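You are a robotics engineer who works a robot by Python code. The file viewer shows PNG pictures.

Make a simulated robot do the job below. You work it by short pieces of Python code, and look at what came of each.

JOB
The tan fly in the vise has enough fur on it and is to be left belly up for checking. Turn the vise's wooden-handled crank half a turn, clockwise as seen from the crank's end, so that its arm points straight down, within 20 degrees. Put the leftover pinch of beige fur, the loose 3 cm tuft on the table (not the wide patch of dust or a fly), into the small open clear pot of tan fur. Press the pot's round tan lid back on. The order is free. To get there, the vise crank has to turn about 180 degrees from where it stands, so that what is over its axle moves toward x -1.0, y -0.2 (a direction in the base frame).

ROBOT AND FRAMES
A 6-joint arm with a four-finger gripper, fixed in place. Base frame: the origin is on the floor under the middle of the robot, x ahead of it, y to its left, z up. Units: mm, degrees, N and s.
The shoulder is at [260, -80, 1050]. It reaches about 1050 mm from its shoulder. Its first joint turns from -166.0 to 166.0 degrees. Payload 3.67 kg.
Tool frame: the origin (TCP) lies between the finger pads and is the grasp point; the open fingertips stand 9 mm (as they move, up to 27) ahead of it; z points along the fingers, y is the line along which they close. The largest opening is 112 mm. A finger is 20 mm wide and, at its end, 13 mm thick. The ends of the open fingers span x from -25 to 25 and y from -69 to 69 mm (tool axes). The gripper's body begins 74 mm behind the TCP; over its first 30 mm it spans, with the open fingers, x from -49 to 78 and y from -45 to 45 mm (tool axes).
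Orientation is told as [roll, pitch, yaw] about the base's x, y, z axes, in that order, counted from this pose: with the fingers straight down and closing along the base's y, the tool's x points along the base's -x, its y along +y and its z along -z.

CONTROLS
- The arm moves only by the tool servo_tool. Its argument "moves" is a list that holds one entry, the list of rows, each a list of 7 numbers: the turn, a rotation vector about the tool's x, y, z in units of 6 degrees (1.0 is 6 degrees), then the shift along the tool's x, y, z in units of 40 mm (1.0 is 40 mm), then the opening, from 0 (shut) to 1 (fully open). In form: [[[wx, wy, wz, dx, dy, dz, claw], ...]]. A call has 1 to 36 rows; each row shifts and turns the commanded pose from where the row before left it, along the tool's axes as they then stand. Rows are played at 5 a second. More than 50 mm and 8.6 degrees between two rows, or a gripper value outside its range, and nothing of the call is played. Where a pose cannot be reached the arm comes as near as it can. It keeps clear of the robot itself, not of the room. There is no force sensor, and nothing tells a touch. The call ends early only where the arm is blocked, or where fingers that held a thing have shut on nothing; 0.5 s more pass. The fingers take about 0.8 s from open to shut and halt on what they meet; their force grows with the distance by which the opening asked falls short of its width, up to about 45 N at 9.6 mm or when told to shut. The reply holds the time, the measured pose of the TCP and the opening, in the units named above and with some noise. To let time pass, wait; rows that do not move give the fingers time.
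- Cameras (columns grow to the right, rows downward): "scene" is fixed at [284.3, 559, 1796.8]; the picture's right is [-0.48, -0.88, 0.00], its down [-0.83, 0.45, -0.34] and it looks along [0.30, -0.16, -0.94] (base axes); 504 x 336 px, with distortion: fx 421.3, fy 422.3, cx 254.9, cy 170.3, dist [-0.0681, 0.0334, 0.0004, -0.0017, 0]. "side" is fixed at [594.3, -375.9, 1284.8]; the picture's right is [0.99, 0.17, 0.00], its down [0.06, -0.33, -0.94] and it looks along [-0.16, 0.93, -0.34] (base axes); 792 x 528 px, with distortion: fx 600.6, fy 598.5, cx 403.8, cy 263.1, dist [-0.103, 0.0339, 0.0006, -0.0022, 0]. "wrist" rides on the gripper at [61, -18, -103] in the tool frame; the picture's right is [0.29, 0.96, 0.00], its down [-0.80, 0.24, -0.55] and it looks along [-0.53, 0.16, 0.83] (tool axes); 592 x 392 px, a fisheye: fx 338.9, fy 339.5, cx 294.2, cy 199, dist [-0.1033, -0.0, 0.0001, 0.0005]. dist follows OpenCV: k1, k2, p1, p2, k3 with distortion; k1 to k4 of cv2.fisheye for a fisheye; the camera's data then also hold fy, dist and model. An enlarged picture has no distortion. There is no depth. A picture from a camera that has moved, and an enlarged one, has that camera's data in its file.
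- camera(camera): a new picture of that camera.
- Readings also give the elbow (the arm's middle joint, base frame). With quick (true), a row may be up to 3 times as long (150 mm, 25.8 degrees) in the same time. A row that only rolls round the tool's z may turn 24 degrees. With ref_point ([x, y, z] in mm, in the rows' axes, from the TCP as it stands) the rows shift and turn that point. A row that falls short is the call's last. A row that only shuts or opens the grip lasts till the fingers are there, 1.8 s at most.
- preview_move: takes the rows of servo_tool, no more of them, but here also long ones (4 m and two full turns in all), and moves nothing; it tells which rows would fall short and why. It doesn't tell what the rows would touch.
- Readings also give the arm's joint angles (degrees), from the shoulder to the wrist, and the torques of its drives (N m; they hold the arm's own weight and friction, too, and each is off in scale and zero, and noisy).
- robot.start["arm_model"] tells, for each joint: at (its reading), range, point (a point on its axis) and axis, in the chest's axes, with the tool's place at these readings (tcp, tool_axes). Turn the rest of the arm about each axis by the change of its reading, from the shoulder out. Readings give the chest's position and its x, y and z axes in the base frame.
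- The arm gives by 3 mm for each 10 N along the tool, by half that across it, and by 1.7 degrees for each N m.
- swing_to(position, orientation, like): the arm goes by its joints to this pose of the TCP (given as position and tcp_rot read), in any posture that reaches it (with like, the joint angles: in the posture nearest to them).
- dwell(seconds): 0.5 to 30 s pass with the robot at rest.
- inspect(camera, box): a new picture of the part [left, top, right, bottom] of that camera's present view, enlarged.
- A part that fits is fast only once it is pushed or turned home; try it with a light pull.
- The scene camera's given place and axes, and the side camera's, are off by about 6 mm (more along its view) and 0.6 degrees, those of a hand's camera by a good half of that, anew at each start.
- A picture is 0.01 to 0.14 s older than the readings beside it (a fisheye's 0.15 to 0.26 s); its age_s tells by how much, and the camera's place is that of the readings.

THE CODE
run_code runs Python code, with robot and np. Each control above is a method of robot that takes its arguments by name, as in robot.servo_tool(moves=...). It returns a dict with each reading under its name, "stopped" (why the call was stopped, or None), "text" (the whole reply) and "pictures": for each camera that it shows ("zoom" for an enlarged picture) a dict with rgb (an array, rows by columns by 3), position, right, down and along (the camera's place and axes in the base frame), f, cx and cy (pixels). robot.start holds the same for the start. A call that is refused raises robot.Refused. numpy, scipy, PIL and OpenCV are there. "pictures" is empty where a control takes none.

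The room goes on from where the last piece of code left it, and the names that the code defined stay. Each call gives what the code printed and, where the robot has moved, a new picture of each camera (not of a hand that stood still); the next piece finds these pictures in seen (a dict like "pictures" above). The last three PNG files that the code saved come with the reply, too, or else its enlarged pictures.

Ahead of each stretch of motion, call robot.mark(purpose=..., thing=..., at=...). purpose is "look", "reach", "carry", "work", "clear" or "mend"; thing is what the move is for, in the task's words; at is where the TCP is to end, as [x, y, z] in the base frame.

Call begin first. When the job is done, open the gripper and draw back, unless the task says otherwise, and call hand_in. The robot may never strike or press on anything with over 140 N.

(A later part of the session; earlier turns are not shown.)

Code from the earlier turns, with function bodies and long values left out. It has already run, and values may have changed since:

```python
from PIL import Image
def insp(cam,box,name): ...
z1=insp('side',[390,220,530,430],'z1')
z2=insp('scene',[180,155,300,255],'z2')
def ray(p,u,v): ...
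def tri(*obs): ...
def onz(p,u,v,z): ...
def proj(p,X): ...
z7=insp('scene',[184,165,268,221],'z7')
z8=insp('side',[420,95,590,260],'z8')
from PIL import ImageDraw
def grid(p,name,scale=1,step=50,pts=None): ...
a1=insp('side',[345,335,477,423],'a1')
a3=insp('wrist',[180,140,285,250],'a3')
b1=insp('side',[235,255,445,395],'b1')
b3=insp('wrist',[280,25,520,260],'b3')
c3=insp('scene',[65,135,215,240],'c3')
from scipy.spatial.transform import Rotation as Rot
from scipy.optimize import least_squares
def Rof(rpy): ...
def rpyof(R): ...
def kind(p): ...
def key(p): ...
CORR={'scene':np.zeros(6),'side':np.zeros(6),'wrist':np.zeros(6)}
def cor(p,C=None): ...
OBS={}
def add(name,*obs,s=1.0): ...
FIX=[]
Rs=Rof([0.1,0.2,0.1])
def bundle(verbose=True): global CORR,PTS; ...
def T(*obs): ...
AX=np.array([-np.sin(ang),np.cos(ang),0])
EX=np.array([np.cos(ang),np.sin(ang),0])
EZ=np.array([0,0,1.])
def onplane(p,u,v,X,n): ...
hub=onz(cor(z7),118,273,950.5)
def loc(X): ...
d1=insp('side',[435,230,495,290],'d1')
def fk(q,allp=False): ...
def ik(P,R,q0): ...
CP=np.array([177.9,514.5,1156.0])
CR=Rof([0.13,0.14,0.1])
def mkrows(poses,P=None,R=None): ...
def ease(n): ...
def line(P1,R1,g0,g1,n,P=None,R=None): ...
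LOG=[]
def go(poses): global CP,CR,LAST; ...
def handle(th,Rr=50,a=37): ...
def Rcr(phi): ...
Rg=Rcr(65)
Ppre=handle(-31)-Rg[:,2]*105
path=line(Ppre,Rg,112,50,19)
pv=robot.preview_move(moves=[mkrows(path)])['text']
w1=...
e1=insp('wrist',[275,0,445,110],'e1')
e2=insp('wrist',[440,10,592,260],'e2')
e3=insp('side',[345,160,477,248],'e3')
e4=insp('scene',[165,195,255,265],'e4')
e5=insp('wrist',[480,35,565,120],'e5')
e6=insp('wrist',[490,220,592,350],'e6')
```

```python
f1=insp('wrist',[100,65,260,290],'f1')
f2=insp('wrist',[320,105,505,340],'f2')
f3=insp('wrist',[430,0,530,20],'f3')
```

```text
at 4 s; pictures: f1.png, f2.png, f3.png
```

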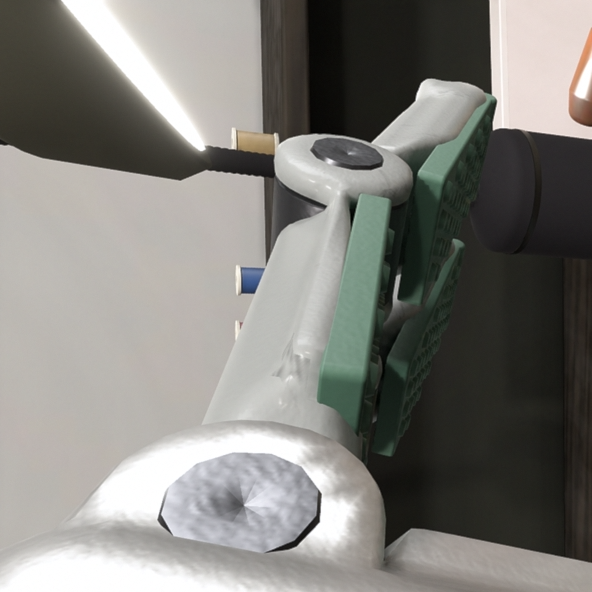

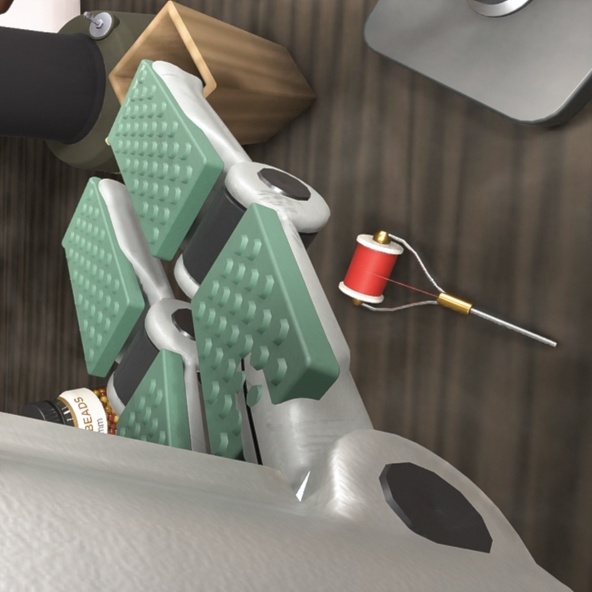

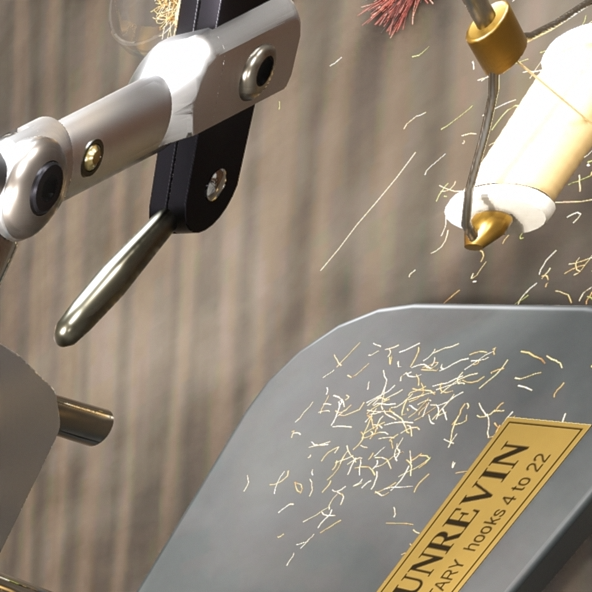

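```python
add('lab1',(e5,252,418),s=2);add('lab2',(e5,197,402),s=2);add('lab3',(e5,334,217),s=2);add('lab4',(e5,407,224),s=2)
add('stack',(e2,411.5,521));add('tubetip',(f2,556,345),s=1.5);add('tubecol',(f2,454,304),s=1.5)
add('needle',(e6,317,39));add('bodk',(e6,415,76));add('whip',(e6,357,157))
add('penciltip',(e6,462,277),(b1,254,329),(b3,124,273),s=1.5)
add('cement',(e2,187,145),s=2);add('float',(e2,163,105),s=2);add('lid',(e2,328,87),s=2)
add('bobtop',(e2,326,197),s=1.5)
add('hcap',(e1,94,304),(d1,410,142),s=2)
add('cupA',(e1,359,571),(z1,430,233),s=2);add('cupB',(e1,297,454),(z1,511,245),s=2)
add('bscrew',(e1,460,321),(z7,191,270),s=2.5)
add('cscrew',(e5,105,448),(a3,353,466),(a1,576,207),s=3)
add('card',(e1,188,197),s=3)
# tool-fixed points: (picture,u,v,P,R,function of params,sigma)
TP={'xp':(26,3),'yp':(30,5),'zp':(-75,10),'xk':(26,3),'yk50':(38,5),'zk50':(-20,10),'zt50':(26,4)}
P1,R1=np.array([443.6,565.6,1037.8]),Rof([-65,0,99.8])
TOBS=[]
for p,u,v,sg,s in [(e3,142,135,-1,1.5),(e3,57,323,1,1.5),(f1,243,503,-1,3),(f2,436,504,1,5)]:
    TOBS.append((p,u,v,P1,R1,lambda t,sg=sg:[t['xp'],sg*t['yp'],t['zp']],s))
for p,u,v,sg,s in [(e3,347,188,-1,1.5),(e3,229,438,1,1.5),(f1,348,151,-1,2),(f2,285,182,1,2)]:
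    TOBS.append((p,u,v,P1,R1,lambda t,sg=sg:[t['xk'],sg*t['yk50'],t['zk50']],s))
for p,u,v,x,sg,s in [(f1,497,96,25,-1,4),(f2,141,59,25,1,4),(f2,107,137,5,1,4),(f2,90,177,-5,1,4),(f2,61,243,-25,1,4),(e3,494,305,25,-1,3),(e3,413,467,25,1,3),(e3,408,416,-25,1,3)]:
    TOBS.append((p,u,v,P1,R1,lambda t,sg=sg,x=x:[x,sg*25,t['zt50']],s))
def bundle(verbose=True,show=None):
    global CORR,PTS,TPV
    names=list(OBS)
    keys=sorted({key(o[0]) for n in names for o in OBS[n] if kind(o[0])=='wrist'})
    ck=['scene','side','wrist']+keys
    sig=np.concatenate([[4,4,7,.45,.45,.45]]*2+[[2,2,3.5,.25,.25,.25]]+[[.5,.5,.5,.1,.1,.1]]*len(keys))
    tm=np.array([v[0] for v in TP.values()],float);ts=np.array([v[1] for v in TP.values()],float)
    X0=np.concatenate([np.concatenate([CORR.get(k,np.zeros(6)) for k in ck]),tm]+[tri(*[(cor(o[0]),o[1],o[2]) for o in OBS[n]])[0] for n in names])
    pics={};rows=[]
    def nrm(p,u,v):
        o,d=ray(p,u,v);A=np.stack([p['right'],p['down'],p['along']],1);c=np.linalg.solve(A,d);return c[:2]/c[2]
    for i,n in enumerate(names):
        for p,u,v,s in OBS[n]:
            pics[key(p)]=p;rows.append((key(p),i,None,nrm(p,u,v),p['f']/s,n))
    n0=len(rows)
    for p,u,v,X,s in FIX:
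        pics[key(p)]=p;rows.append((key(p),None,lambda t,X=X:X,nrm(p,u,v),p['f']/s,'fix'))
    for p,u,v,P,R,fn,s in TOBS:
        pics[key(p)]=p;rows.append((key(p),None,lambda t,P=P,R=R,fn=fn:P+R@np.array(fn(t)),nrm(p,u,v),p['f']/s,'fix'))
    nc=6*len(ck);nt=nc+len(tm)
    def res(x):
        C={k:x[6*i:6*i+6] for i,k in enumerate(ck)};P=x[nt:].reshape(-1,3);t=dict(zip(TP,x[nc:nt]))
        Q={k:cor(p,C) for k,p in pics.items()};out=[]
        for k,i,X,m,w,n in rows:
            q=Q[k];d=(P[i] if X is None else X(t))-q['position'];z=d@q['along']
            out+= [(d@q['right']/z-m[0])*w,(d@q['down']/z-m[1])*w]
        return np.concatenate([out,x[:nc]/sig,(x[nc:nt]-tm)/ts])
    s=least_squares(res,X0,loss='soft_l1',f_scale=2,x_scale='jac',max_nfev=40)
    CORR={k:s.x[6*i:6*i+6] for i,k in enumerate(ck)}
    PTS=dict(zip(names,s.x[nt:].reshape(-1,3)));TPV=dict(zip(TP,np.round(s.x[nc:nt],2).tolist()))
    cov=np.sqrt(np.diag(np.linalg.inv(s.jac.T@s.jac)))
    r=res(s.x)[:2*len(rows)].reshape(-1,2)
    if verbose:
        for i,k in enumerate(ck): print(k if isinstance(k,str) else np.array(k),CORR[k],cov[6*i:6*i+6])
        for i,n in enumerate(names):
            if show is None or n in show: print(n,PTS[n],cov[nt+3*i:nt+3*i+3],np.array([np.linalg.norm(r[j]) for j,q in enumerate(rows) if q[5]==n]))
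        print('fix',np.linalg.norm(r[n0:],axis=1),TPV)
bundle()
print('cam in tool',R1.T@(w1['position']-P1), Rs.T@(robot.start['pictures']['wrist']['position']-np.array([178.2,514.5,1156.1])))
```

```text
scene [ 0.64  0.91 -0.22  0.23  0.62 -0.08] [2.99 2.7  2.57 0.16 0.17 0.14]
side [ 2.17 -0.98  2.38  0.55  0.18 -0.04] [2.58 2.76 3.75 0.16 0.13 0.11]
wrist [-0.75  5.89 -4.68  0.01  0.12 -0.08] [0.55 0.9  1.   0.12 0.1  0.14]
[ 117.8  497.4 1257.5] [-0.12  0.12 -0.11 -0.08 -0.   -0.17] [0.49 0.49 0.49 0.1  0.09 0.11]
[ 371.5  490.5 1096.2] [0.07 0.09 0.03 0.08 0.02 0.14] [0.47 0.49 0.48 0.1  0.09 0.11]
stack [378.75 519.05 807.8 ] [1.05 0.69 1.43] [0.31 0.48 0.64 1.29]
lab1 [490.39 489.86 770.58] [1.38 0.73 1.59] [0.13 3.14 1.09 0.51]
lab2 [508.28 492.63 770.65] [1.43 0.72 1.59] [0.24 0.74 0.46 0.14]
lab3 [517.87 437.19 770.69] [1.49 0.76 1.6 ] [0.22 2.52 0.92 1.65]
lab4 [500.04 434.42 770.48] [1.44 0.75 1.59] [0.55 0.43 0.31 1.21]
tuft [421.98 405.53 755.39] [1.53 1.29 2.02] [0.18 0.29 0.37]
tubetip [403.8  618.02 752.68] [1.14 0.89 1.7 ] [0.46 1.11 0.74 0.53]
tubecol [439.54 634.78 757.77] [1.23 0.92 1.7 ] [0.48 0.25 0.57 0.58]
needle [367.93 573.9  754.95] [1.18 0.86 2.44] [0.73 0.46 0.85]
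bodk [327.56 554.08 755.65] [1.03 0.82 1.68] [0.42 1.24 0.57 1.51]
whip [294.09 618.65 754.37] [0.98 0.94 1.71] [0.61 0.96 1.22 1.24]
featip [261.25 758.07 751.63] [1.1  1.65 2.  ] [0.26 0.47]
eraser [ 79.29 721.63 754.09] [1.3  1.99 2.25] [0.49 0.67]
ramek [140.06 848.3  796.06] [1.69 3.47 3.05] [0.58 0.83]
no18a [434.83 833.33 779.77] [1.45 1.92 2.21] [0.08 0.1 ]
no18b [389.44 788.8  778.89] [1.3  1.64 2.09] [0.45 0.27 1.17]
lid [722.33 267.83 759.59] [2.31 1.42 1.9 ] [0.34 0.93 1.27]
pot [708.48 353.6  781.74] [2.22 1.37 1.88] [0.18 0.25]
resin [757.23 311.48 817.18] [2.43 1.6  1.91] [0.16 0.24]
cement [831.87 314.76 818.56] [2.65 1.51 1.78] [0.11 0.58 0.7 ]
float [884.55 289.45 840.76] [2.86 1.6  1.77] [0.03 0.21 0.26]
card [911.   570.18 753.08] [2.99 1.59 2.06] [0.03 0.28 0.48]
trout1 [933.57 454.49 779.12] [3.06 1.67 2.  ] [0.07 0.14]
trout2 [1021.82  367.84  778.54] [3.56 2.15 2.31] [0.14 0.33]
bobtop [547.   393.15 878.29] [1.55 0.86 1.26] [0.48 0.12 1.07]
penciltip [228.29 625.66 754.65] [1.08 1.23 1.9 ] [0.16 0.18 0.53]
hcap [545.47 541.8  996.49] [1.47 0.66 0.79] [0.08 0.07]
cupA [560.22 605.67 850.71] [1.89 1.24 1.91] [0.14 0.28]
cupB [617.11 592.63 850.64] [2.16 1.21 1.88] [0.52 1.  ]
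bscrew [515.57 516.59 927.66] [1.9  0.68 2.09] [0.07 0.14]
cscrew [514.19 516.17 784.5 ] [1.59 0.96 1.79] [0.83 0.4  0.98]
fix [0.19 0.22 0.05 0.21 0.5  0.3  0.23 0.33 0.28 0.47 0.56 0.76 0.38 0.5
 0.73 0.44 0.38 0.92 0.51 0.5 ] {'xp': 25.68, 'yp': 28.23, 'zp': -78.73, 'xk': 26.31, 'yk50': 38.08, 'zk50': -23.66, 'zt50': 25.43}
cam in tool [  61.73  -17.5  -100.66] [  60.78  -16.82 -101.22]
at 4 s; pictures: none, as the robot has not moved
```

```python
def cylfit(obs,P,D,r0,fixD=False):
    # obs: (pic,u,v,radius index)
    e1_=np.cross(D,[0,0,1.]) if abs(D[2])<.7 else np.cross(D,[0,1.,0]);e1_/=np.linalg.norm(e1_);e2_=np.cross(e1_,D)
    rs=[(ray(cor(p),u,v),k) for p,u,v,k in obs]
    def un(x):
        d=D+(0 if fixD else 1)*(x[2]*e1_+x[3]*e2_);return P+x[0]*e1_+x[1]*e2_,d/np.linalg.norm(d)
    def f(x):
        p,d=un(x);out=[]
        for (o,v),k in rs:
            n=np.cross(d,v);n/=np.linalg.norm(n);out.append(abs((p-o)@n)-x[4+k])
        return np.array(out+[x[2]*.01,x[3]*.01])
    s=least_squares(f,np.array([0,0,0,0]+r0,float));return (*un(s.x),s.x[4:],s.fun)
ob=[(e1,285,352,0),(e1,270,396,0),(e1,346,374,0),(e1,331,417,0),(e1,331,165,1),(e1,267,336,1),(e1,451,198,1),(e1,377,371,1),(e1,371,160,2),(e1,432,0,2),(e1,431,178,2),
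(z7,115,231,1),(z7,189,176,1),(z7,164,293,1),(z7,232,231,1),(z7,97,266,0),(z7,122,295,0),(z7,146,278,0),(z7,207,186,2),(z7,281,131,2),(d1,203,365,1),(d1,339,365,1)]
Pa,Da,ra,fu=cylfit(ob,hub+np.array([1.5,0,3]),AX,[7,13,6]);print(Pa,Da.tolist(),ra,fu)
Pa2,_,ra,fu=cylfit(ob,hub+np.array([1.5,0,3]),AX,[7,13,6],True);print(Pa2,ra,fu)
print('fly',T((z1,390,237),(z2,310,57),(e2,277,145)))
print('label dir',np.degrees(np.arctan2(*(PTS['lab4']+PTS['lab3']-PTS['lab1']-PTS['lab2'])[:2]*[1,-1])))
ob2=[(e1,110,316,0),(e1,277,373,0),(e1,102,342,0),(e1,268,399,0),(d1,386,146,0),(d1,282,311,0),(d1,406,165,0),(d1,310,320,0),(e4,188,18,0),(e4,219,62,0),(e4,179,26,0),(e4,209,70,0)]
Pb,Db,rb,fu=cylfit(ob2,Pa2,0.5*EX+.866*EZ,[2.7]);print(Pb,Db,rb,fu,np.degrees(np.arctan2(Db@EX,Db[2])),Db@AX)
```

```text
[519.46 540.67 953.7 ] [-0.1730100824505259, 0.9848788484437266, -0.009009176356410933] [ 6.93 12.51  5.97] [ 0.46 -0.04 -0.32  0.44 -0.02 -0.23 -0.88 -0.12 -0.43  0.07  0.58  0.01
 -0.03  2.42 -0.55 -0.41 -0.21  0.08 -0.07 -0.16 -1.45  0.84 -0.   -0.  ]
[519.52 540.68 953.93] [ 6.93 12.52  6.18] [ 0.3  -0.28 -0.18  0.65  0.16 -0.37 -1.08 -0.02 -0.43  0.32  0.16 -0.06
  0.13  2.47 -0.71 -0.56 -0.08  0.14 -0.09  0.04 -1.35  0.83  0.   -0.  ]
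fly (array([545.8 , 399.54, 938.39]), array([0.38, 0.54, 0.66]))
label dir 9.843093047294985
[520.83 541.01 953.15] [0.48 0.1  0.87] [2.63] [ 0.16 -0.14 -0.09  0.38 -0.11 -0.04 -0.17  0.08 -0.28  0.38  0.   -0.17
  0.    0.  ] 29.60562672979812 0.013291001869002783
at 4 s; pictures: none, as the robot has not moved
```

```python
ang=np.radians(9.9)
AX=np.array([-np.sin(ang),np.cos(ang),0]);EX=np.array([np.cos(ang),np.sin(ang),0])
hub=np.array([520.0,540.9,953.4])
def toline(p,u,v,P,D):
    o,d=ray(cor(p),u,v);n=np.cross(D,d);n/=np.linalg.norm(n)
    s=np.linalg.lstsq(np.stack([D,-d],1),o-P,rcond=None)[0];return round(s[0],1),round((o-P)@n,2)
H0=handle(-30.3,50,0);print(H0,loc(PTS['hcap']))
for uv in [(77,301),(111,308),(68,336),(102,345),(58,349),(102,362),(40,392),(96,403),(28,432),(86,442),(31,458),(71,467),(52,471)]: print(uv,toline(e1,*uv,H0,AX))
for uv in [(357,100),(432,100)]: print(uv,toline(d1,*uv,H0,AX))
for uv in [(268,403),(329,421)]: print('hub end',uv,toline(e1,*uv,hub,AX))
print('shade',T((z8,272,228),(c3,366,149),(w1,99,56)))
print('shade low edge',T((z8,184,250),(w1,130,108)), onplane(z8,184,250,hub+25*AX,AX),onplane(z8,230,272,hub+25*AX,AX))
```

```text
[544.85 545.24 996.57] [25.25 -3.49 43.09]
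(77, 301) (np.float64(-3.0), np.float64(-3.57))
(111, 308) (np.float64(-3.8), np.float64(3.83))
(68, 336) (np.float64(4.1), np.float64(-3.44))
(102, 345) (np.float64(3.6), np.float64(4.24))
(58, 349) (np.float64(7.2), np.float64(-4.79))
(102, 362) (np.float64(6.8), np.float64(5.31))
(40, 392) (np.float64(16.9), np.float64(-6.15))
(96, 403) (np.float64(15.3), np.float64(6.67))
(28, 432) (np.float64(26.0), np.float64(-6.43))
(86, 442) (np.float64(24.1), np.float64(7.08))
(31, 458) (np.float64(31.5), np.float64(-4.18))
(71, 467) (np.float64(30.6), np.float64(5.41))
(52, 471) (np.float64(32.9), np.float64(1.39))
(357, 100) (np.float64(29.7), np.float64(6.78))
(432, 100) (np.float64(14.7), np.float64(-6.45))
hub end (268, 403) (np.float64(3.9), np.float64(-6.56))
hub end (329, 421) (np.float64(3.0), np.float64(7.52))
shade (array([ 539.75,  564.03, 1121.42]), array([0.95, 0.51, 1.02]))
shade low edge (array([ 495.01,  573.13, 1102.59]), array([5.49, 5.49])) [ 495.8   562.05 1110.21] [ 519.11  566.12 1098.96]
at 4 s; pictures: none, as the robot has not moved
```

```python
def crank_pose(th):
    R=Rcr(65+(th+30)/195*23);return handle(th,50,36)-7*R[:,2],R
Pg,Rg=crank_pose(-30.3)
robot.mark(purpose='reach',thing="the vise crank's wooden handle",at=[float(v) for v in Pg])
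path=line(Pg,Rg,50,30,7)+[(Pg,Rg,11.3)]
r=go(path)
g1=insp('wrist',[215,60,400,260],'g1')
g2=insp('side',[390,220,530,430],'g2')
```

```text
t: 7.2
position: [531.1, 579.8, 1001.1]
tcp_rot: [-64.6, 0.0, 100.1]
grip_width: 12.7
joint angles: [-85.0, 41.6, 0.0, 101.6, -85.6, 61.2, 48.9]
joint torques: [1.81, -36.79, 1.64, -13.04, -1.46, 2.83, -0.03]
elbow: [285.9, 228.7, 1343.0]
joints allow a turn about the tool's z of: [120.0, -220.0]
chest position: [261.3, 2.5, 1047.9]
chest axes: [[1.0, 0.0, -0.0012], [0.0, 1.0, -0.0018], [0.0012, 0.0018, 1.0]]
stopped None cmd [532.41 579.61 999.53] [-64.96   0.    99.9 ] err [-1.31  0.19  1.57] [-0.06  0.36  0.2 ]
at 8 s; pictures: scene, wrist, side, g1.png, g2.png
```

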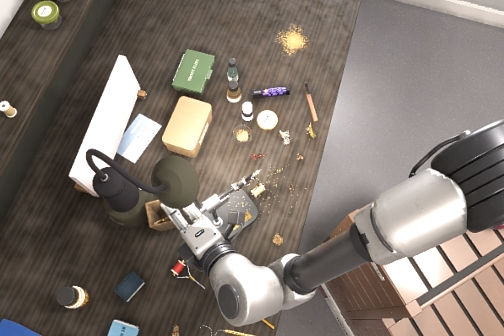

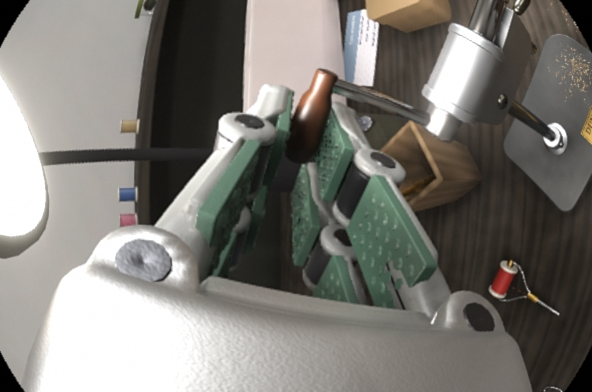

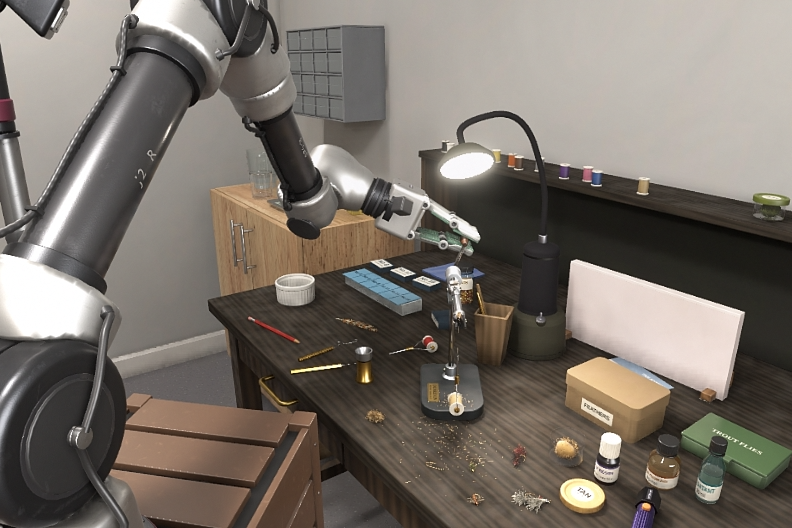

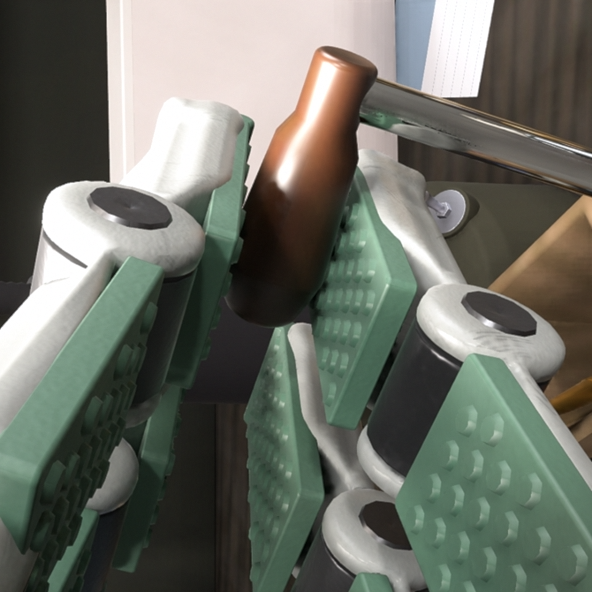

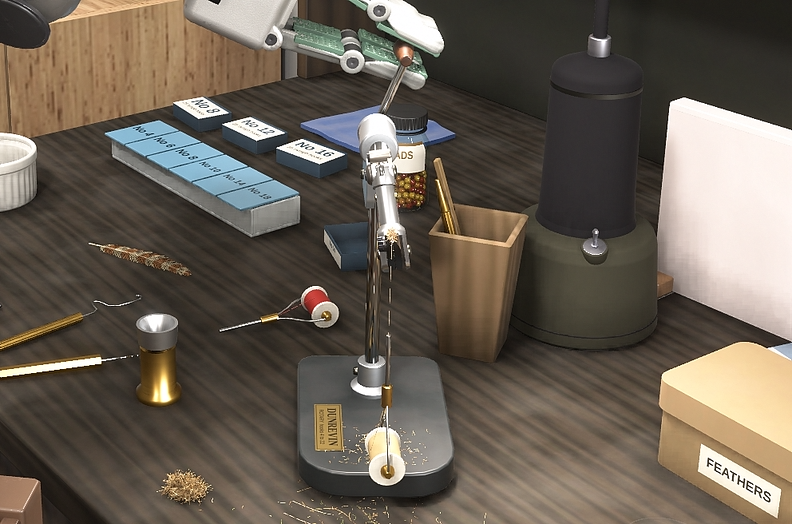

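```python
g3=insp('side',[400,205,500,295],'g3')
g4=insp('wrist',[410,0,592,215],'g4')
g5=insp('side',[345,335,477,423],'g5')
Pm,Rm=np.array(r['position']),Rof(r['tcp_rot'])
print(Rm.T@(g1['position']-Pm), CR.T@(g1['position']-CP), fk(r['joint angles'])[0])
for c,R_,rr in LOG: print(c,rr['position'],fk(rr['joint angles'])[0])
```

```text
[  60.61  -18.21 -102.23] [  60.5   -19.84 -103.73] [ 529.53  577.11 1005.72]
[ 443.43  565.47 1037.73] [443.7, 565.7, 1037.9] [ 441.41  562.92 1041.28]
[532.41 579.61 999.53] [531.1, 579.8, 1001.1] [ 529.53  577.11 1005.72]
at 11 s; pictures: g3.png, g4.png, g5.png
```

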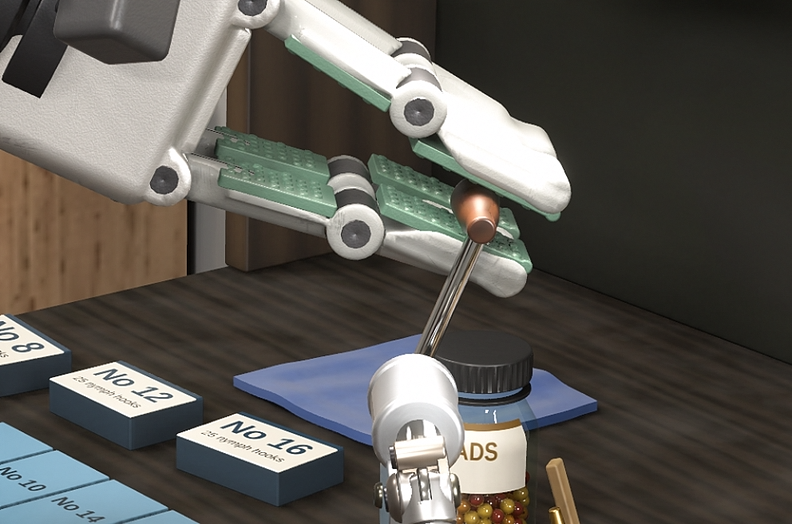

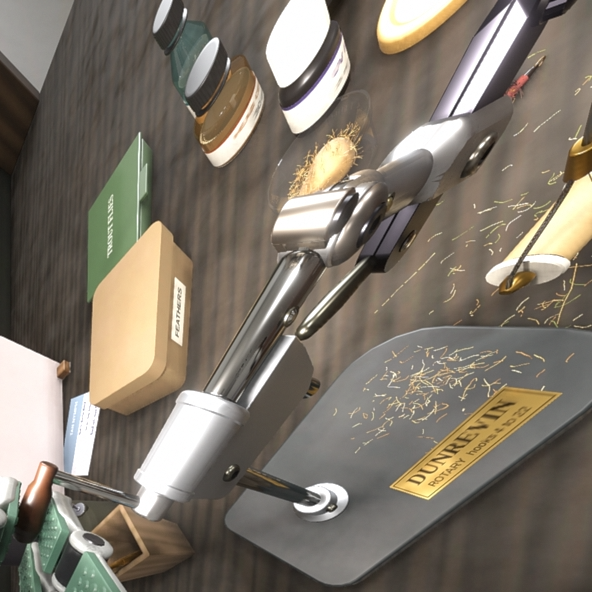

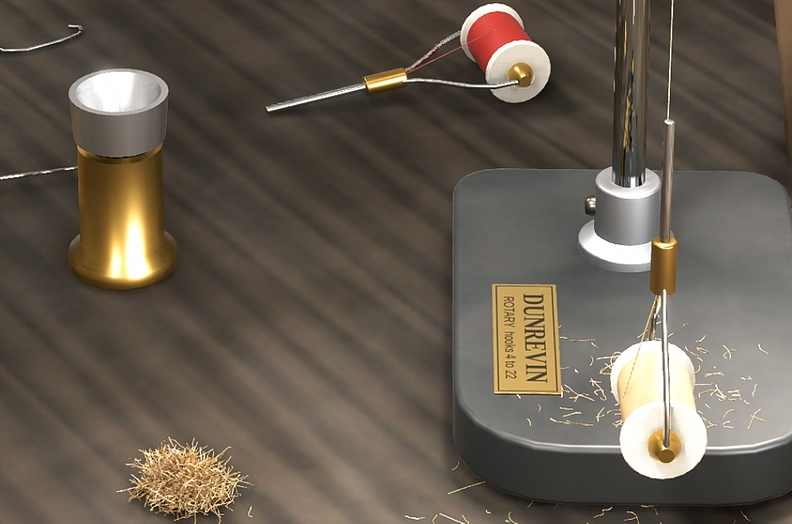

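```python
zl=770.6
old=[onz(cor(a1),u,v,zl) for u,v in [(483.5,288),(548,288),(560,397.5),(492,398)]]
new=[onz(cor(g5),u,v,zl) for u,v in [(492,283.5),(556.5,284.5),(562.5,394.5),(494,394)]]
print(np.array(new)-np.array(old))
def rigid2(old,new):
    o=np.array(old)[:,:2];n=np.array(new)[:,:2];oc,nc=o.mean(0),n.mean(0);a,b=o-oc,n-nc
    t=np.arctan2((a[:,0]*b[:,1]-a[:,1]*b[:,0]).sum(),(a*b).sum());Rz=Rot.from_rotvec([0,0,t]).as_matrix()
    return np.degrees(t),lambda X:Rz@(X-np.r_[oc,0])+np.r_[nc,0]
t,F=rigid2(old,new);print(t,F(hub))
for n,a,b in [('lab1',(492,283.5),(431,501)),('lab2',(556.5,284.5),(390,487)),('lab3',(562.5,394.5),(504,387)),('lab4',(494,394),(562,392))]:
    print(n,T((g5,*a),(g4,*b)),PTS[n])
for n,uv in [('cement',(201,72)),('float',(163,8))]: print(n,proj(cor(g4),PTS[n]),uv)
cap2=T((g1,346,58),(g3,482,231));print('cap',cap2,'tool(cmd)',CR.T@(cap2[0]-CP),'tool(meas)',Rm.T@(cap2[0]-Pm))
for a,b in [((130,207),(419,112)),((499,313),(355,234))]:
    k=T((g1,*a),(g3,*b));print('knuckle',k,CR.T@(k[0]-CP),Rm.T@(k[0]-Pm))
print('barrel',onplane(g3,411,398,hub-10*AX,AX),onplane(d1,271,378,hub-10*AX,AX))
```

```text
[[2.05 2.83 0.  ]
 [2.15 2.3  0.  ]
 [0.5  1.57 0.  ]
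 [0.28 2.02 0.  ]]
-1.8144769509896155 [523.69 542.54 953.4 ]
lab1 (array([490.46, 492.82, 770.04]), array([1.95, 1.95])) [490.39 489.86 770.58]
lab2 (array([508.94, 494.98, 770.22]), array([1.57, 1.57])) [508.28 492.63 770.65]
lab3 (array([516.57, 439.36, 769.85]), array([1.73, 1.73])) [517.87 437.19 770.69]
lab4 (array([498.99, 436.51, 770.1 ]), array([1.19, 1.19])) [500.04 434.42 770.48]
cement [[196.59  74.9 ]] (201, 72)
float [[159.91  16.84]] (163, 8)
cap (array([542.82, 542.28, 999.14]), array([0.32, 0.32])) tool(cmd) [38.56 -1.26  3.63] tool(meas) [38.99 -0.35  5.32]
knuckle (array([ 523.59,  553.7 , 1029.23]), array([0.49, 0.49])) [ 24.01 -21.34 -24.48] [ 24.38 -20.27 -22.88]
knuckle (array([506.78, 550.97, 993.34]), array([0.04, 0.04])) [ 23.81  18.38 -24.72] [ 24.12  19.45 -22.87]
barrel [525.35 531.68 952.65] [522.12 531.12 952.81]
at 11 s; pictures: none, as the robot has not moved
```

```python
hub0=hub.copy()
ang=np.radians(8.1)
AX2=np.array([-np.sin(ang),np.cos(ang),0]);EX2=np.array([np.cos(ang),np.sin(ang),0]);hub2=np.array([523.6,542.5,953.2])
def H(th,a=22): t=np.radians(th);return hub2+a*AX2+50*(np.cos(t)*EZ-np.sin(t)*EX2)
th0=-22.8
hT=CR.T@(H(th0)-CP);print(hT)
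def cp(th):
    R=Rcr(64.96+(th-th0)/(165-th0)*23);return H(th)-R@hT,R
def arc(a,b,n): return [(*cp(a+(b-a)*s),11.3) for s in ease(n)]
print(robot.preview_move(moves=[mkrows(arc(th0,165,24))])['text'])
robot.mark(purpose='work',thing="the vise's crank",at=[float(v) for v in cp(165)[0]])
r=go(arc(th0,40,9))
h1=insp('side',[390,205,490,295],'h1')
h2=insp('side',[345,335,477,423],'h2')
h3=insp('wrist',[215,60,400,260],'h3')
```

```text
[13.66 -1.9   4.63]
every row is in reach
t: 15.3
position: [478.9, 571.4, 999.6]
tcp_rot: [-72.9, 0.0, 99.9]
grip_width: 12.7
joint angles: [-90.5, 43.3, 0.0, 104.7, -88.6, 70.6, 56.3]
joint torques: [0.3, -24.69, 1.01, -7.58, -0.04, -1.0, 0.18]
elbow: [256.8, 239.0, 1333.2]
joints allow a turn about the tool's z of: [110.0, -220.0]
chest position: [260.3, 0.8, 1048.7]
chest axes: [[1.0, -0.0001, -0.0007], [0.0001, 1.0, -0.0007], [0.0007, 0.0007, 1.0]]
stopped None cmd [481.42 572.35 991.07] [-72.65   0.    99.9 ] err [-2.52 -0.95  8.53] [ 0.04 -0.25 -0.  ]
at 16 s; pictures: scene, wrist, side, h1.png, h2.png, h3.png
```

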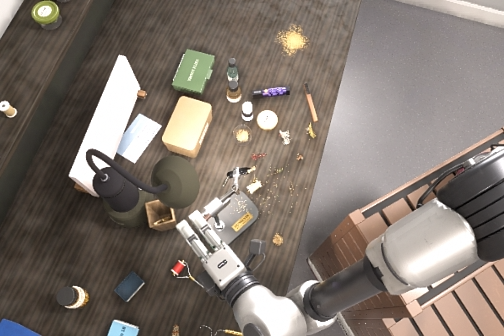

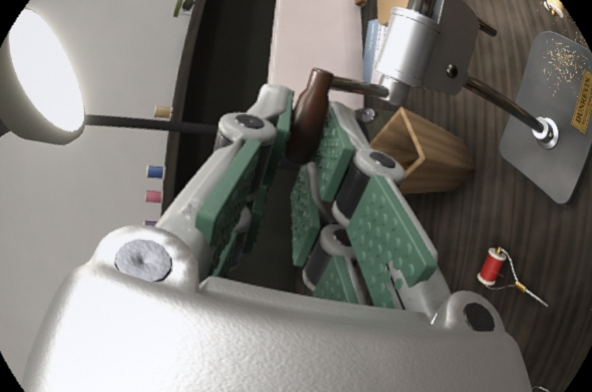

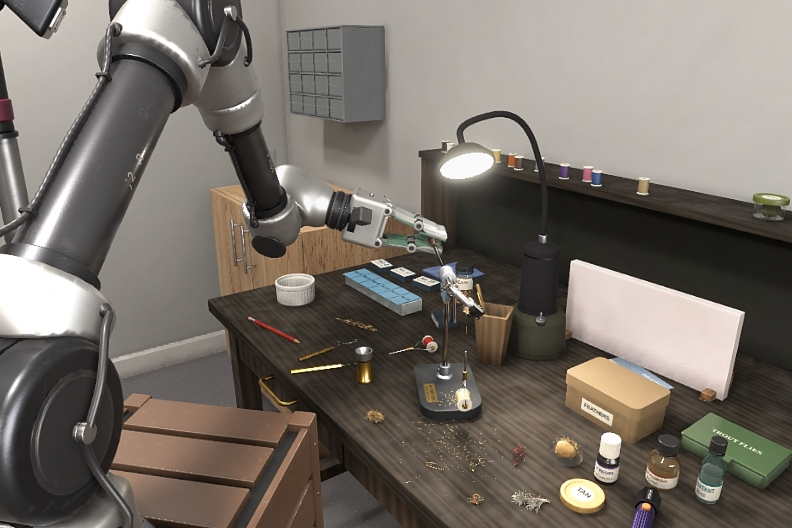

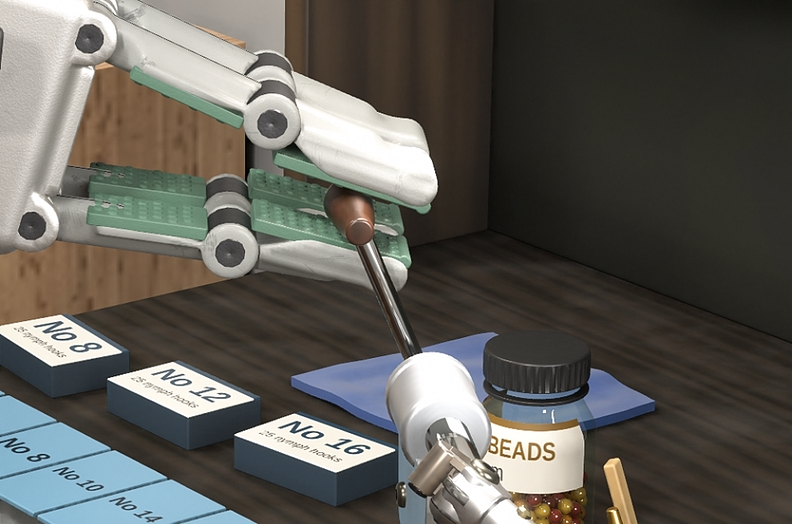

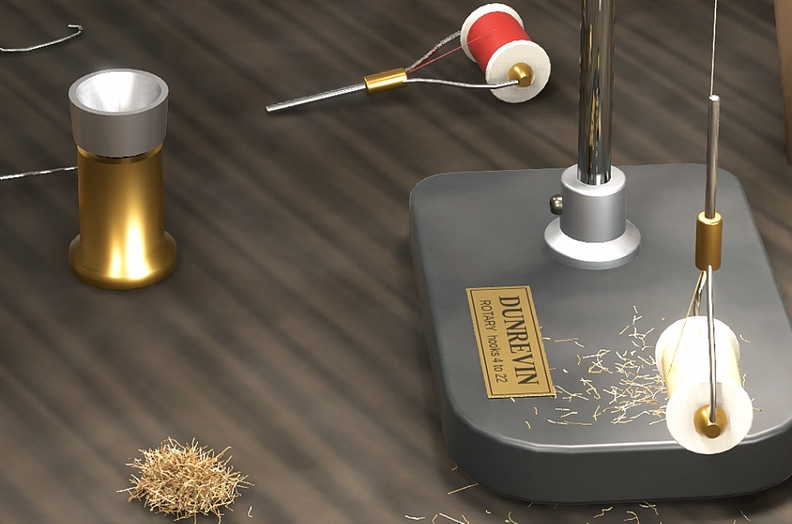

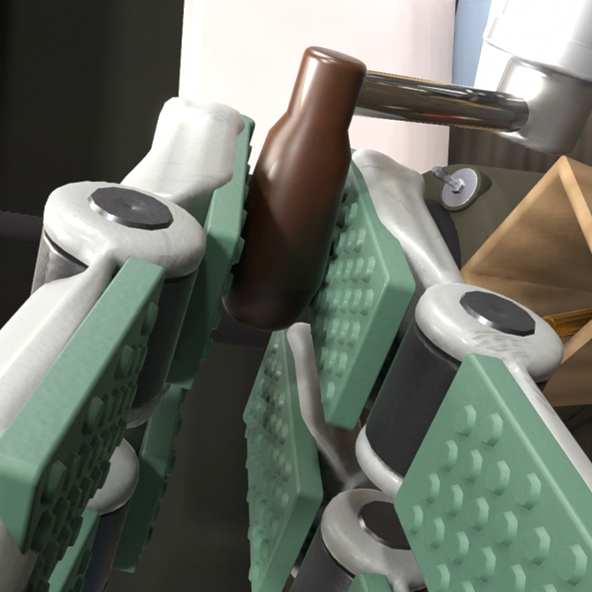

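```python
for c,R_,rr in LOG:
    p_,r_=fk(rr['joint angles']);print(c,rr['position'],p_-rr['position'],rpyof(r_),rr['tcp_rot'])
Pm,Rm=np.array(r['position']),Rof(r['tcp_rot'])
print(Rm.T@(h3['position']-Pm))
w=robot.camera(camera='wrist')['pictures']['wrist'];print(w['position'],h3['position'])
new=[onz(cor(h2),u,v,zl) for u,v in [(466,289),(530,286),(555.5,395.5),(487.5,398.5)]]
t,F=rigid2(old,new);print(t,F(hub0))
cap3=T((h3,335,57),(h1,360,232));print('cap',cap3,'tool(cmd)',CR.T@(cap3[0]-CP),'tool(meas)',Rm.T@(cap3[0]-Pm))
for a,b in [((130,207),(272,125)),((498,313),(230,253))]:
    k=T((h3,*a),(h1,*b));print('knuckle',k,CR.T@(k[0]-CP),Rm.T@(k[0]-Pm))
print('barrel',onplane(h1,427,395,hub-10*AX,AX))
print(np.array(mkrows(arc(th0,40,9),*LOG[1][:2]))*[6,6,6,40,40,40,112])
print(robot.preview_move(moves=[[[0,0,0,0,0,0,.1]]]))
```

```text
[ 443.43  565.47 1037.73] [443.7, 565.7, 1037.9] [-2.29 -2.78  3.38] [-65.07  -0.18  99.82] [-65.0, 0.0, 99.9]
[532.41 579.61 999.53] [531.1, 579.8, 1001.1] [-1.57 -2.69  4.62] [-64.85  -0.25  99.94] [-64.6, 0.0, 100.1]
[481.42 572.35 991.07] [478.9, 571.4, 999.6] [-0.66 -2.    2.73] [-72.97  -0.02  99.93] [-72.9, 0.0, 99.9]
[  61.21  -17.9  -101.65]
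[ 398.8  495.4 1046.6] [ 398.9  495.3 1046.6]
3.932277857480445 [511.56 541.61 953.4 ]
cap (array([493.75, 534.78, 998.14]), array([0.14, 0.14])) tool(cmd) [39.13 -8.44  3.32] tool(meas) [38.63 -1.05  8.4 ]
knuckle (array([ 467.75,  544.23, 1025.23]), array([0.25, 0.25])) [ 25.35 -27.14 -27.66] [ 24.85 -19.89 -22.5 ]
knuckle (array([456.26, 542.49, 987.44]), array([0.33, 0.33])) [ 25.09  12.39 -27.48] [ 24.59  19.64 -22.49]
barrel [513.92 529.69 953.55]
[[ 0.47  0.    0.   -0.1   0.28 -3.33 11.3 ]
 [ 0.76 -0.   -0.   -0.16  0.88 -5.31 11.3 ]
 [ 0.96 -0.    0.   -0.21  1.85 -6.6  11.3 ]
 [ 1.09 -0.    0.   -0.24  3.04 -7.12 11.3 ]
 [ 1.13  0.   -0.   -0.25  4.15 -6.89 11.3 ]
 [ 1.09  0.   -0.   -0.23  4.88 -6.04 11.3 ]
 [ 0.96  0.   -0.   -0.19  4.98 -4.77 11.3 ]
 [ 0.76 -0.    0.   -0.14  4.3  -3.33 11.3 ]
 [ 0.47 -0.   -0.   -0.08  2.81 -1.86 11.3 ]]
{'stopped': None, 'text': 'every row is in reach', 'every row is in reach': '', 'pictures': {}}
at 19 s; pictures: scene, wrist, side
```

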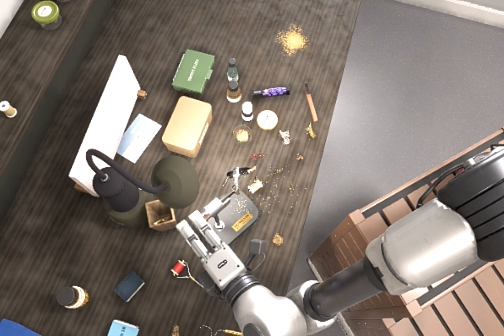

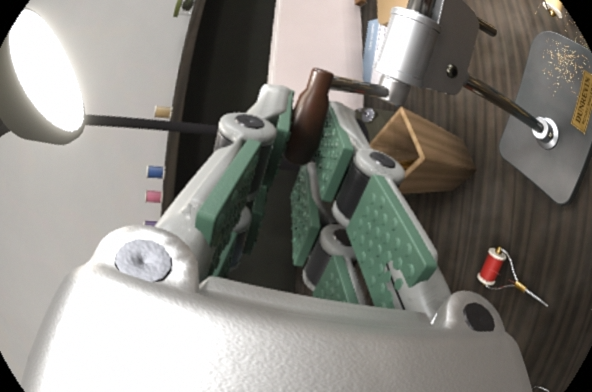

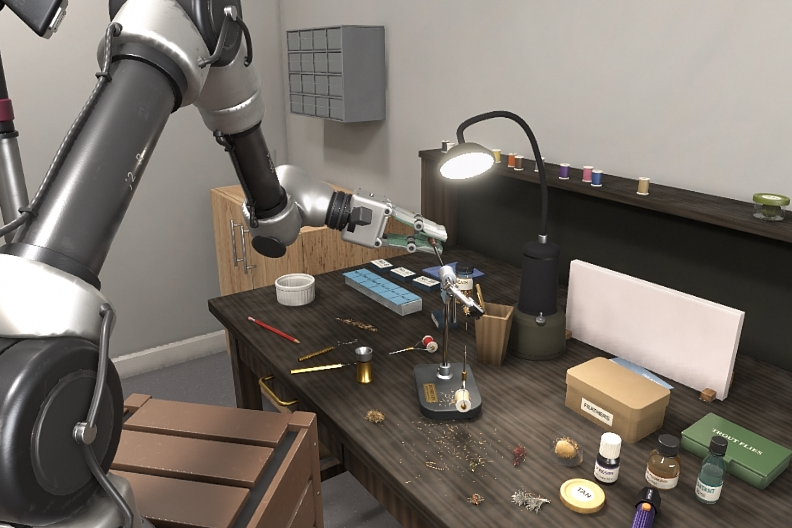

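```python
def setvise(hb,a):
    global hub2,AX2,EX2
    a=np.radians(a);AX2=np.array([-np.sin(a),np.cos(a),0]);EX2=np.array([np.cos(a),np.sin(a),0]);hub2=np.array(hb,float)
setvise([511.9,541.6,953.0],13.8)
CPold=CP.copy();CP=Pm.copy();OFF=CPold-CP
th1=22.8
hT=CR.T@(H(th1)-CP);print(hT)
def cp(th):
    R=Rcr(72.65+(th-th1)/(165-th1)*16);return H(th)-R@hT,R
robot.mark(purpose='work',thing="the vise's crank",at=[float(v) for v in cp(165)[0]])
r=go(arc(th1,88,9))
print('old offset',OFF)
i1=insp('side',[380,230,480,320],'i1')
i2=insp('side',[345,335,477,423],'i2')
i3=insp('wrist',[215,60,400,260],'i3')
```

```text
[14.4  -1.47  6.41]
t: 21.1
position: [452.5, 565.0, 948.0]
tcp_rot: [-80.0, 0.2, 99.8]
grip_width: 12.7
joint angles: [-93.4, 50.3, 0.0, 105.5, -91.7, 78.3, 65.3]
joint torques: [0.46, -32.08, 1.7, -7.17, 0.0, 1.61, 0.2]
elbow: [238.2, 269.6, 1290.6]
joints allow a turn about the tool's z of: [100.0, -230.0]
chest position: [261.3, 1.1, 1048.6]
chest axes: [[1.0, 0.0, -0.001], [0.0, 1.0, -0.0016], [0.001, 0.0016, 1.0]]
stopped None cmd [449.18 564.1  954.41] [-79.99   0.    99.9 ] err [ 3.32  0.9  -6.41] [-0.19 -0.05 -0.1 ]
old offset [ 2.52  0.95 -8.53]
at 22 s; pictures: scene, wrist, side, i1.png, i2.png, i3.png
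```

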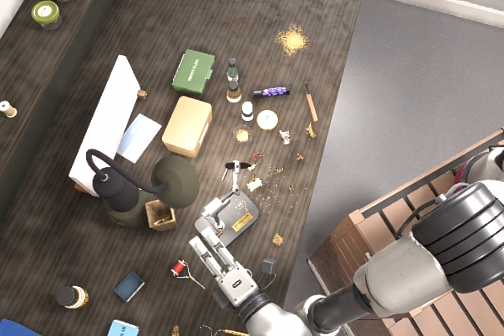

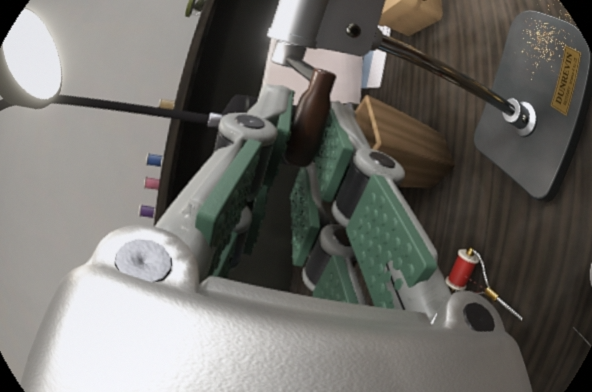

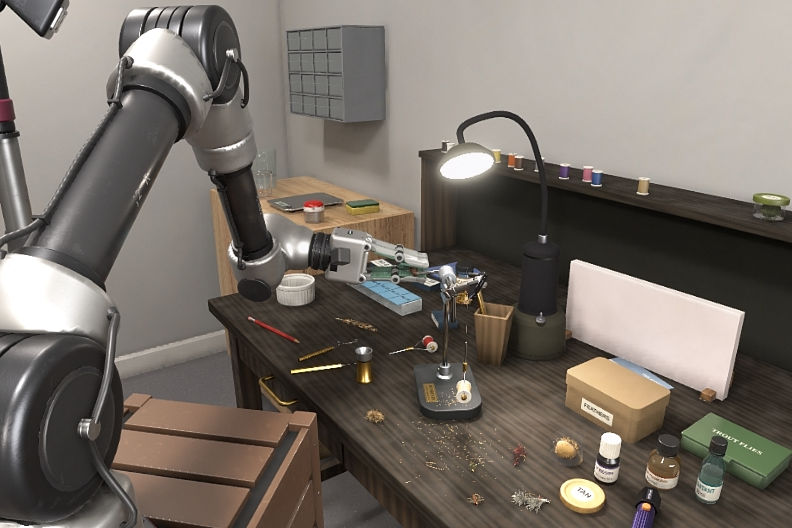

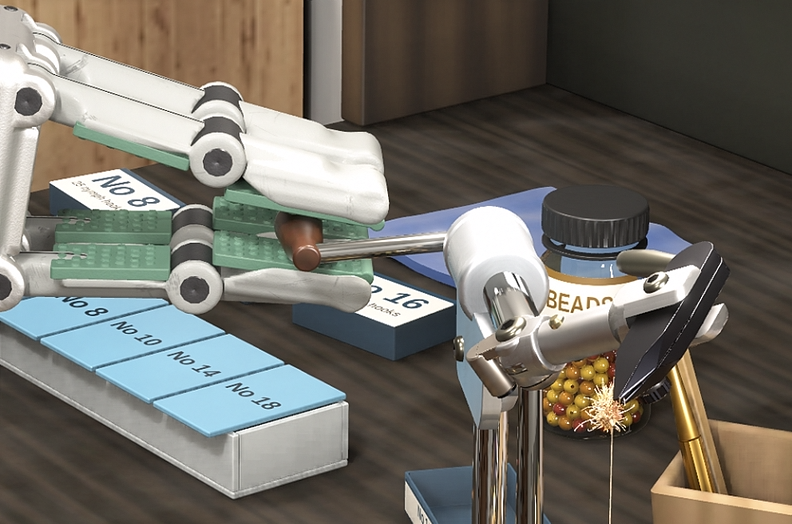

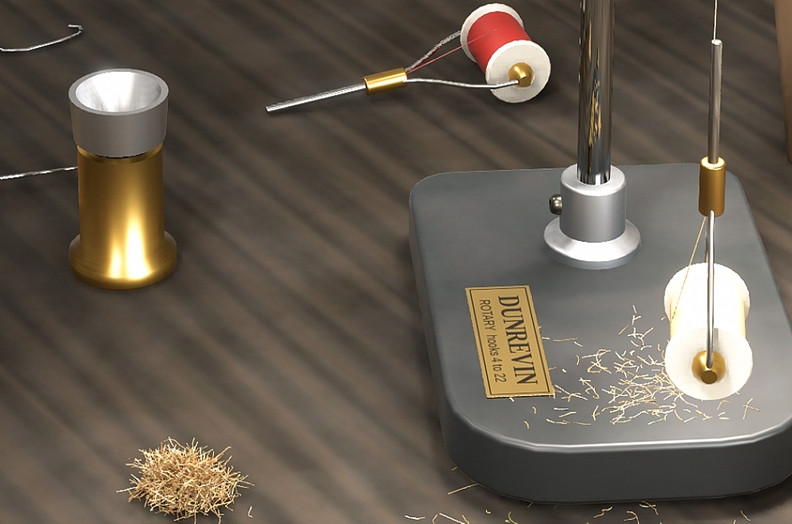

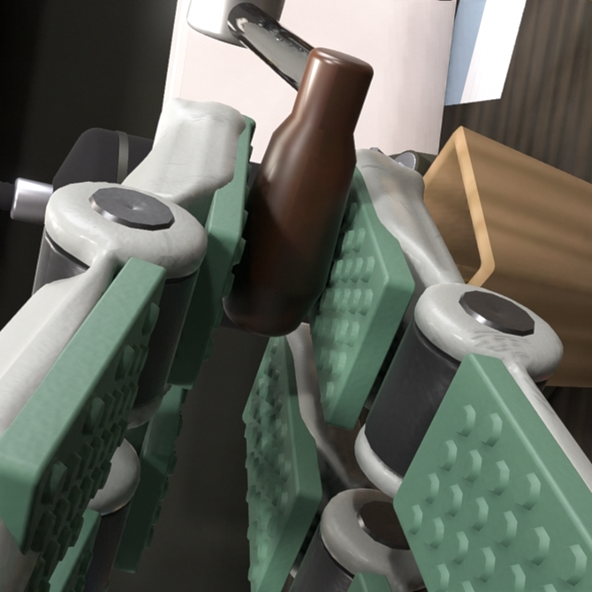

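```python
CP=CP+OFF
Pm=np.array(r['position'])
cap4=T((i3,342,60),(i1,306,257));d=cap4[0]-hub2
th2=np.degrees(np.arctan2(-d@EX2,d[2]));print(cap4,th2,np.hypot(d@EX2,d[2]),d@AX2)
hT=CR.T@(H(th2)-CP);print(hT)
def cp(th):
    R=Rcr(79.99+(th-th2)/(165-th2)*8);return H(th)-R@hT,R
if 88<th2<102:
    robot.mark(purpose='work',thing="the vise's crank",at=[float(v) for v in cp(165)[0]])
    r=go(arc(th2,165,10))
    j1=insp('side',[395,245,495,335],'j1')
    j2=insp('side',[345,335,477,423],'j2')
    j3=insp('wrist',[150,0,450,200],'j3')
```

```text
(array([463.83, 527.33, 948.19]), array([0.93, 0.93])) 95.49124409781092 50.314026992381365 -2.3941732180110553
[14.89 -3.01  3.65]
t: 24.2
position: [485.8, 573.9, 903.9]
tcp_rot: [-87.9, 0.1, 99.9]
grip_width: 12.7
joint angles: [-89.5, 59.1, 0.0, 101.6, -99.1, 84.7, 70.8]
joint torques: [1.06, -32.69, 1.51, -7.22, -0.01, 1.53, 0.15]
elbow: [262.5, 303.2, 1234.4]
joints allow a turn about the tool's z of: [100.0, -240.0]
chest position: [261.3, 1.1, 1048.6]
chest axes: [[1.0, 0.0001, -0.001], [-0.0001, 1.0, -0.0015], [0.001, 0.0015, 1.0]]
stopped None cmd [487.83 573.9  901.82] [-87.99   0.    99.9 ] err [-2.03 -0.    2.08] [-0.11  0.07 -0.  ]
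at 25 s; pictures: scene, wrist, side, j1.png, j2.png, j3.png
```

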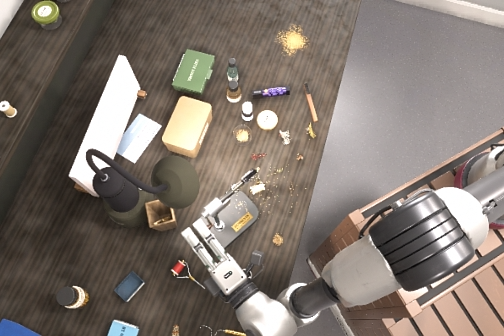

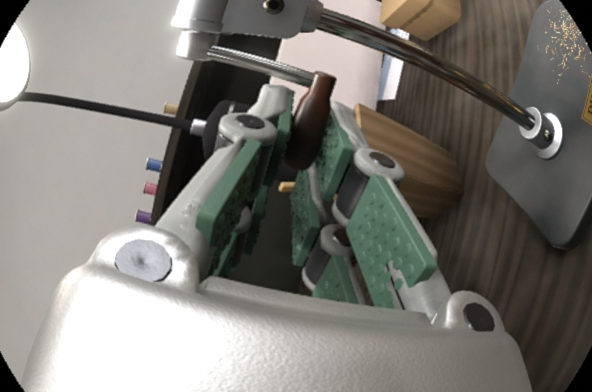

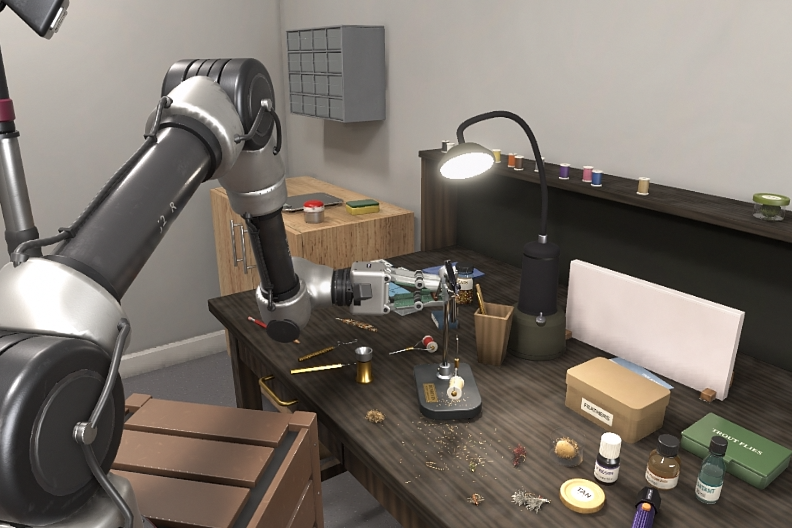

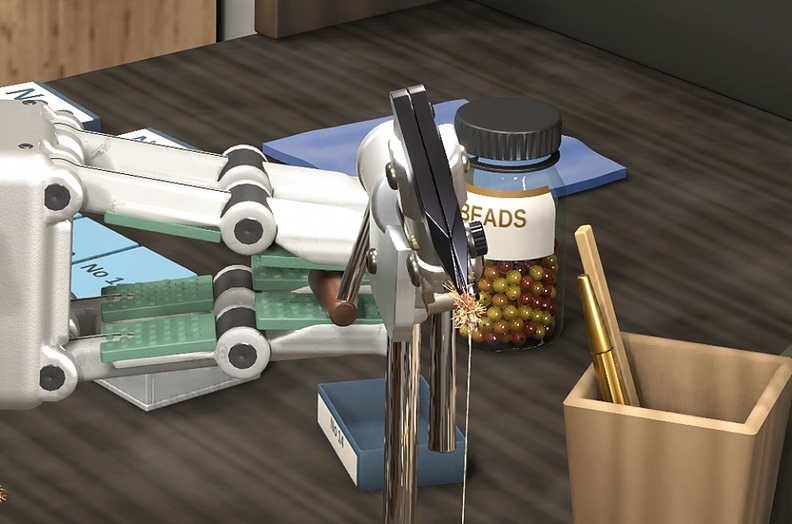

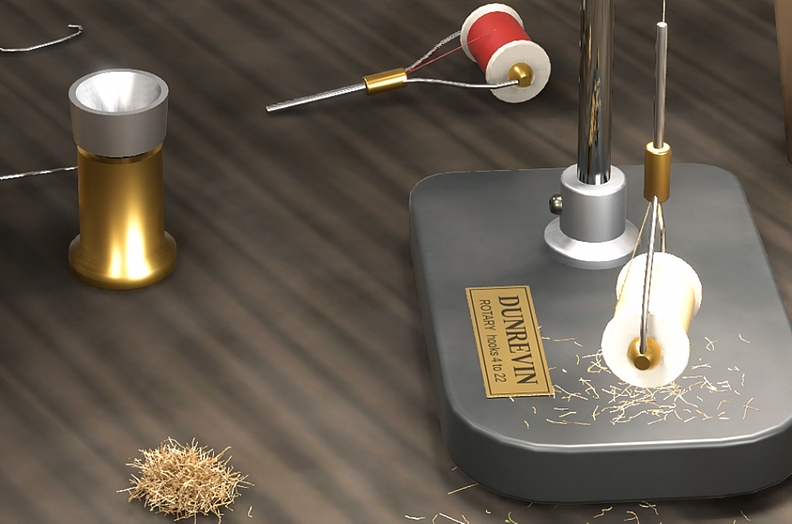

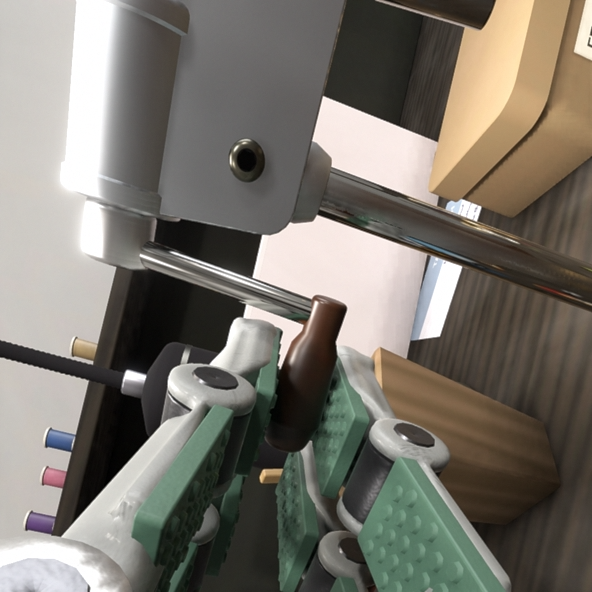

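```python
cap5=T((j3,330,302),(j1,343,313));d=cap5[0]-hub2
print(cap5,np.degrees(np.arctan2(-d@EX2,d[2])),np.hypot(d@EX2,d[2]),d@AX2)
k1=insp('side',[425,255,470,312],'k1')
a=onplane(j1,336,296,hub2,AX2);b=onplane(j1,368,199,hub2,AX2);d=a-b;print(np.degrees(np.arctan2(-d@EX2,d[2])))
im=Image.fromarray(k1['rgb']);dr=ImageDraw.Draw(im)
for th,c in [(160,'red'),(165,'lime'),(170,'blue'),(180,'yellow')]:
    uv=proj(cor(k1),np.array([hub2-3.5*AX2,H(th,-3.5)]));dr.line([tuple(uv[0]),tuple(uv[1])],fill=c)
im.save('k1o.png')
```

```text
(array([498.71, 535.6 , 904.17]), array([0.59, 0.59])) 163.73807751333155 50.86239654161306 -2.684095225254792
163.74963805712358
at 27 s; pictures: k1.png, k1o.png
```

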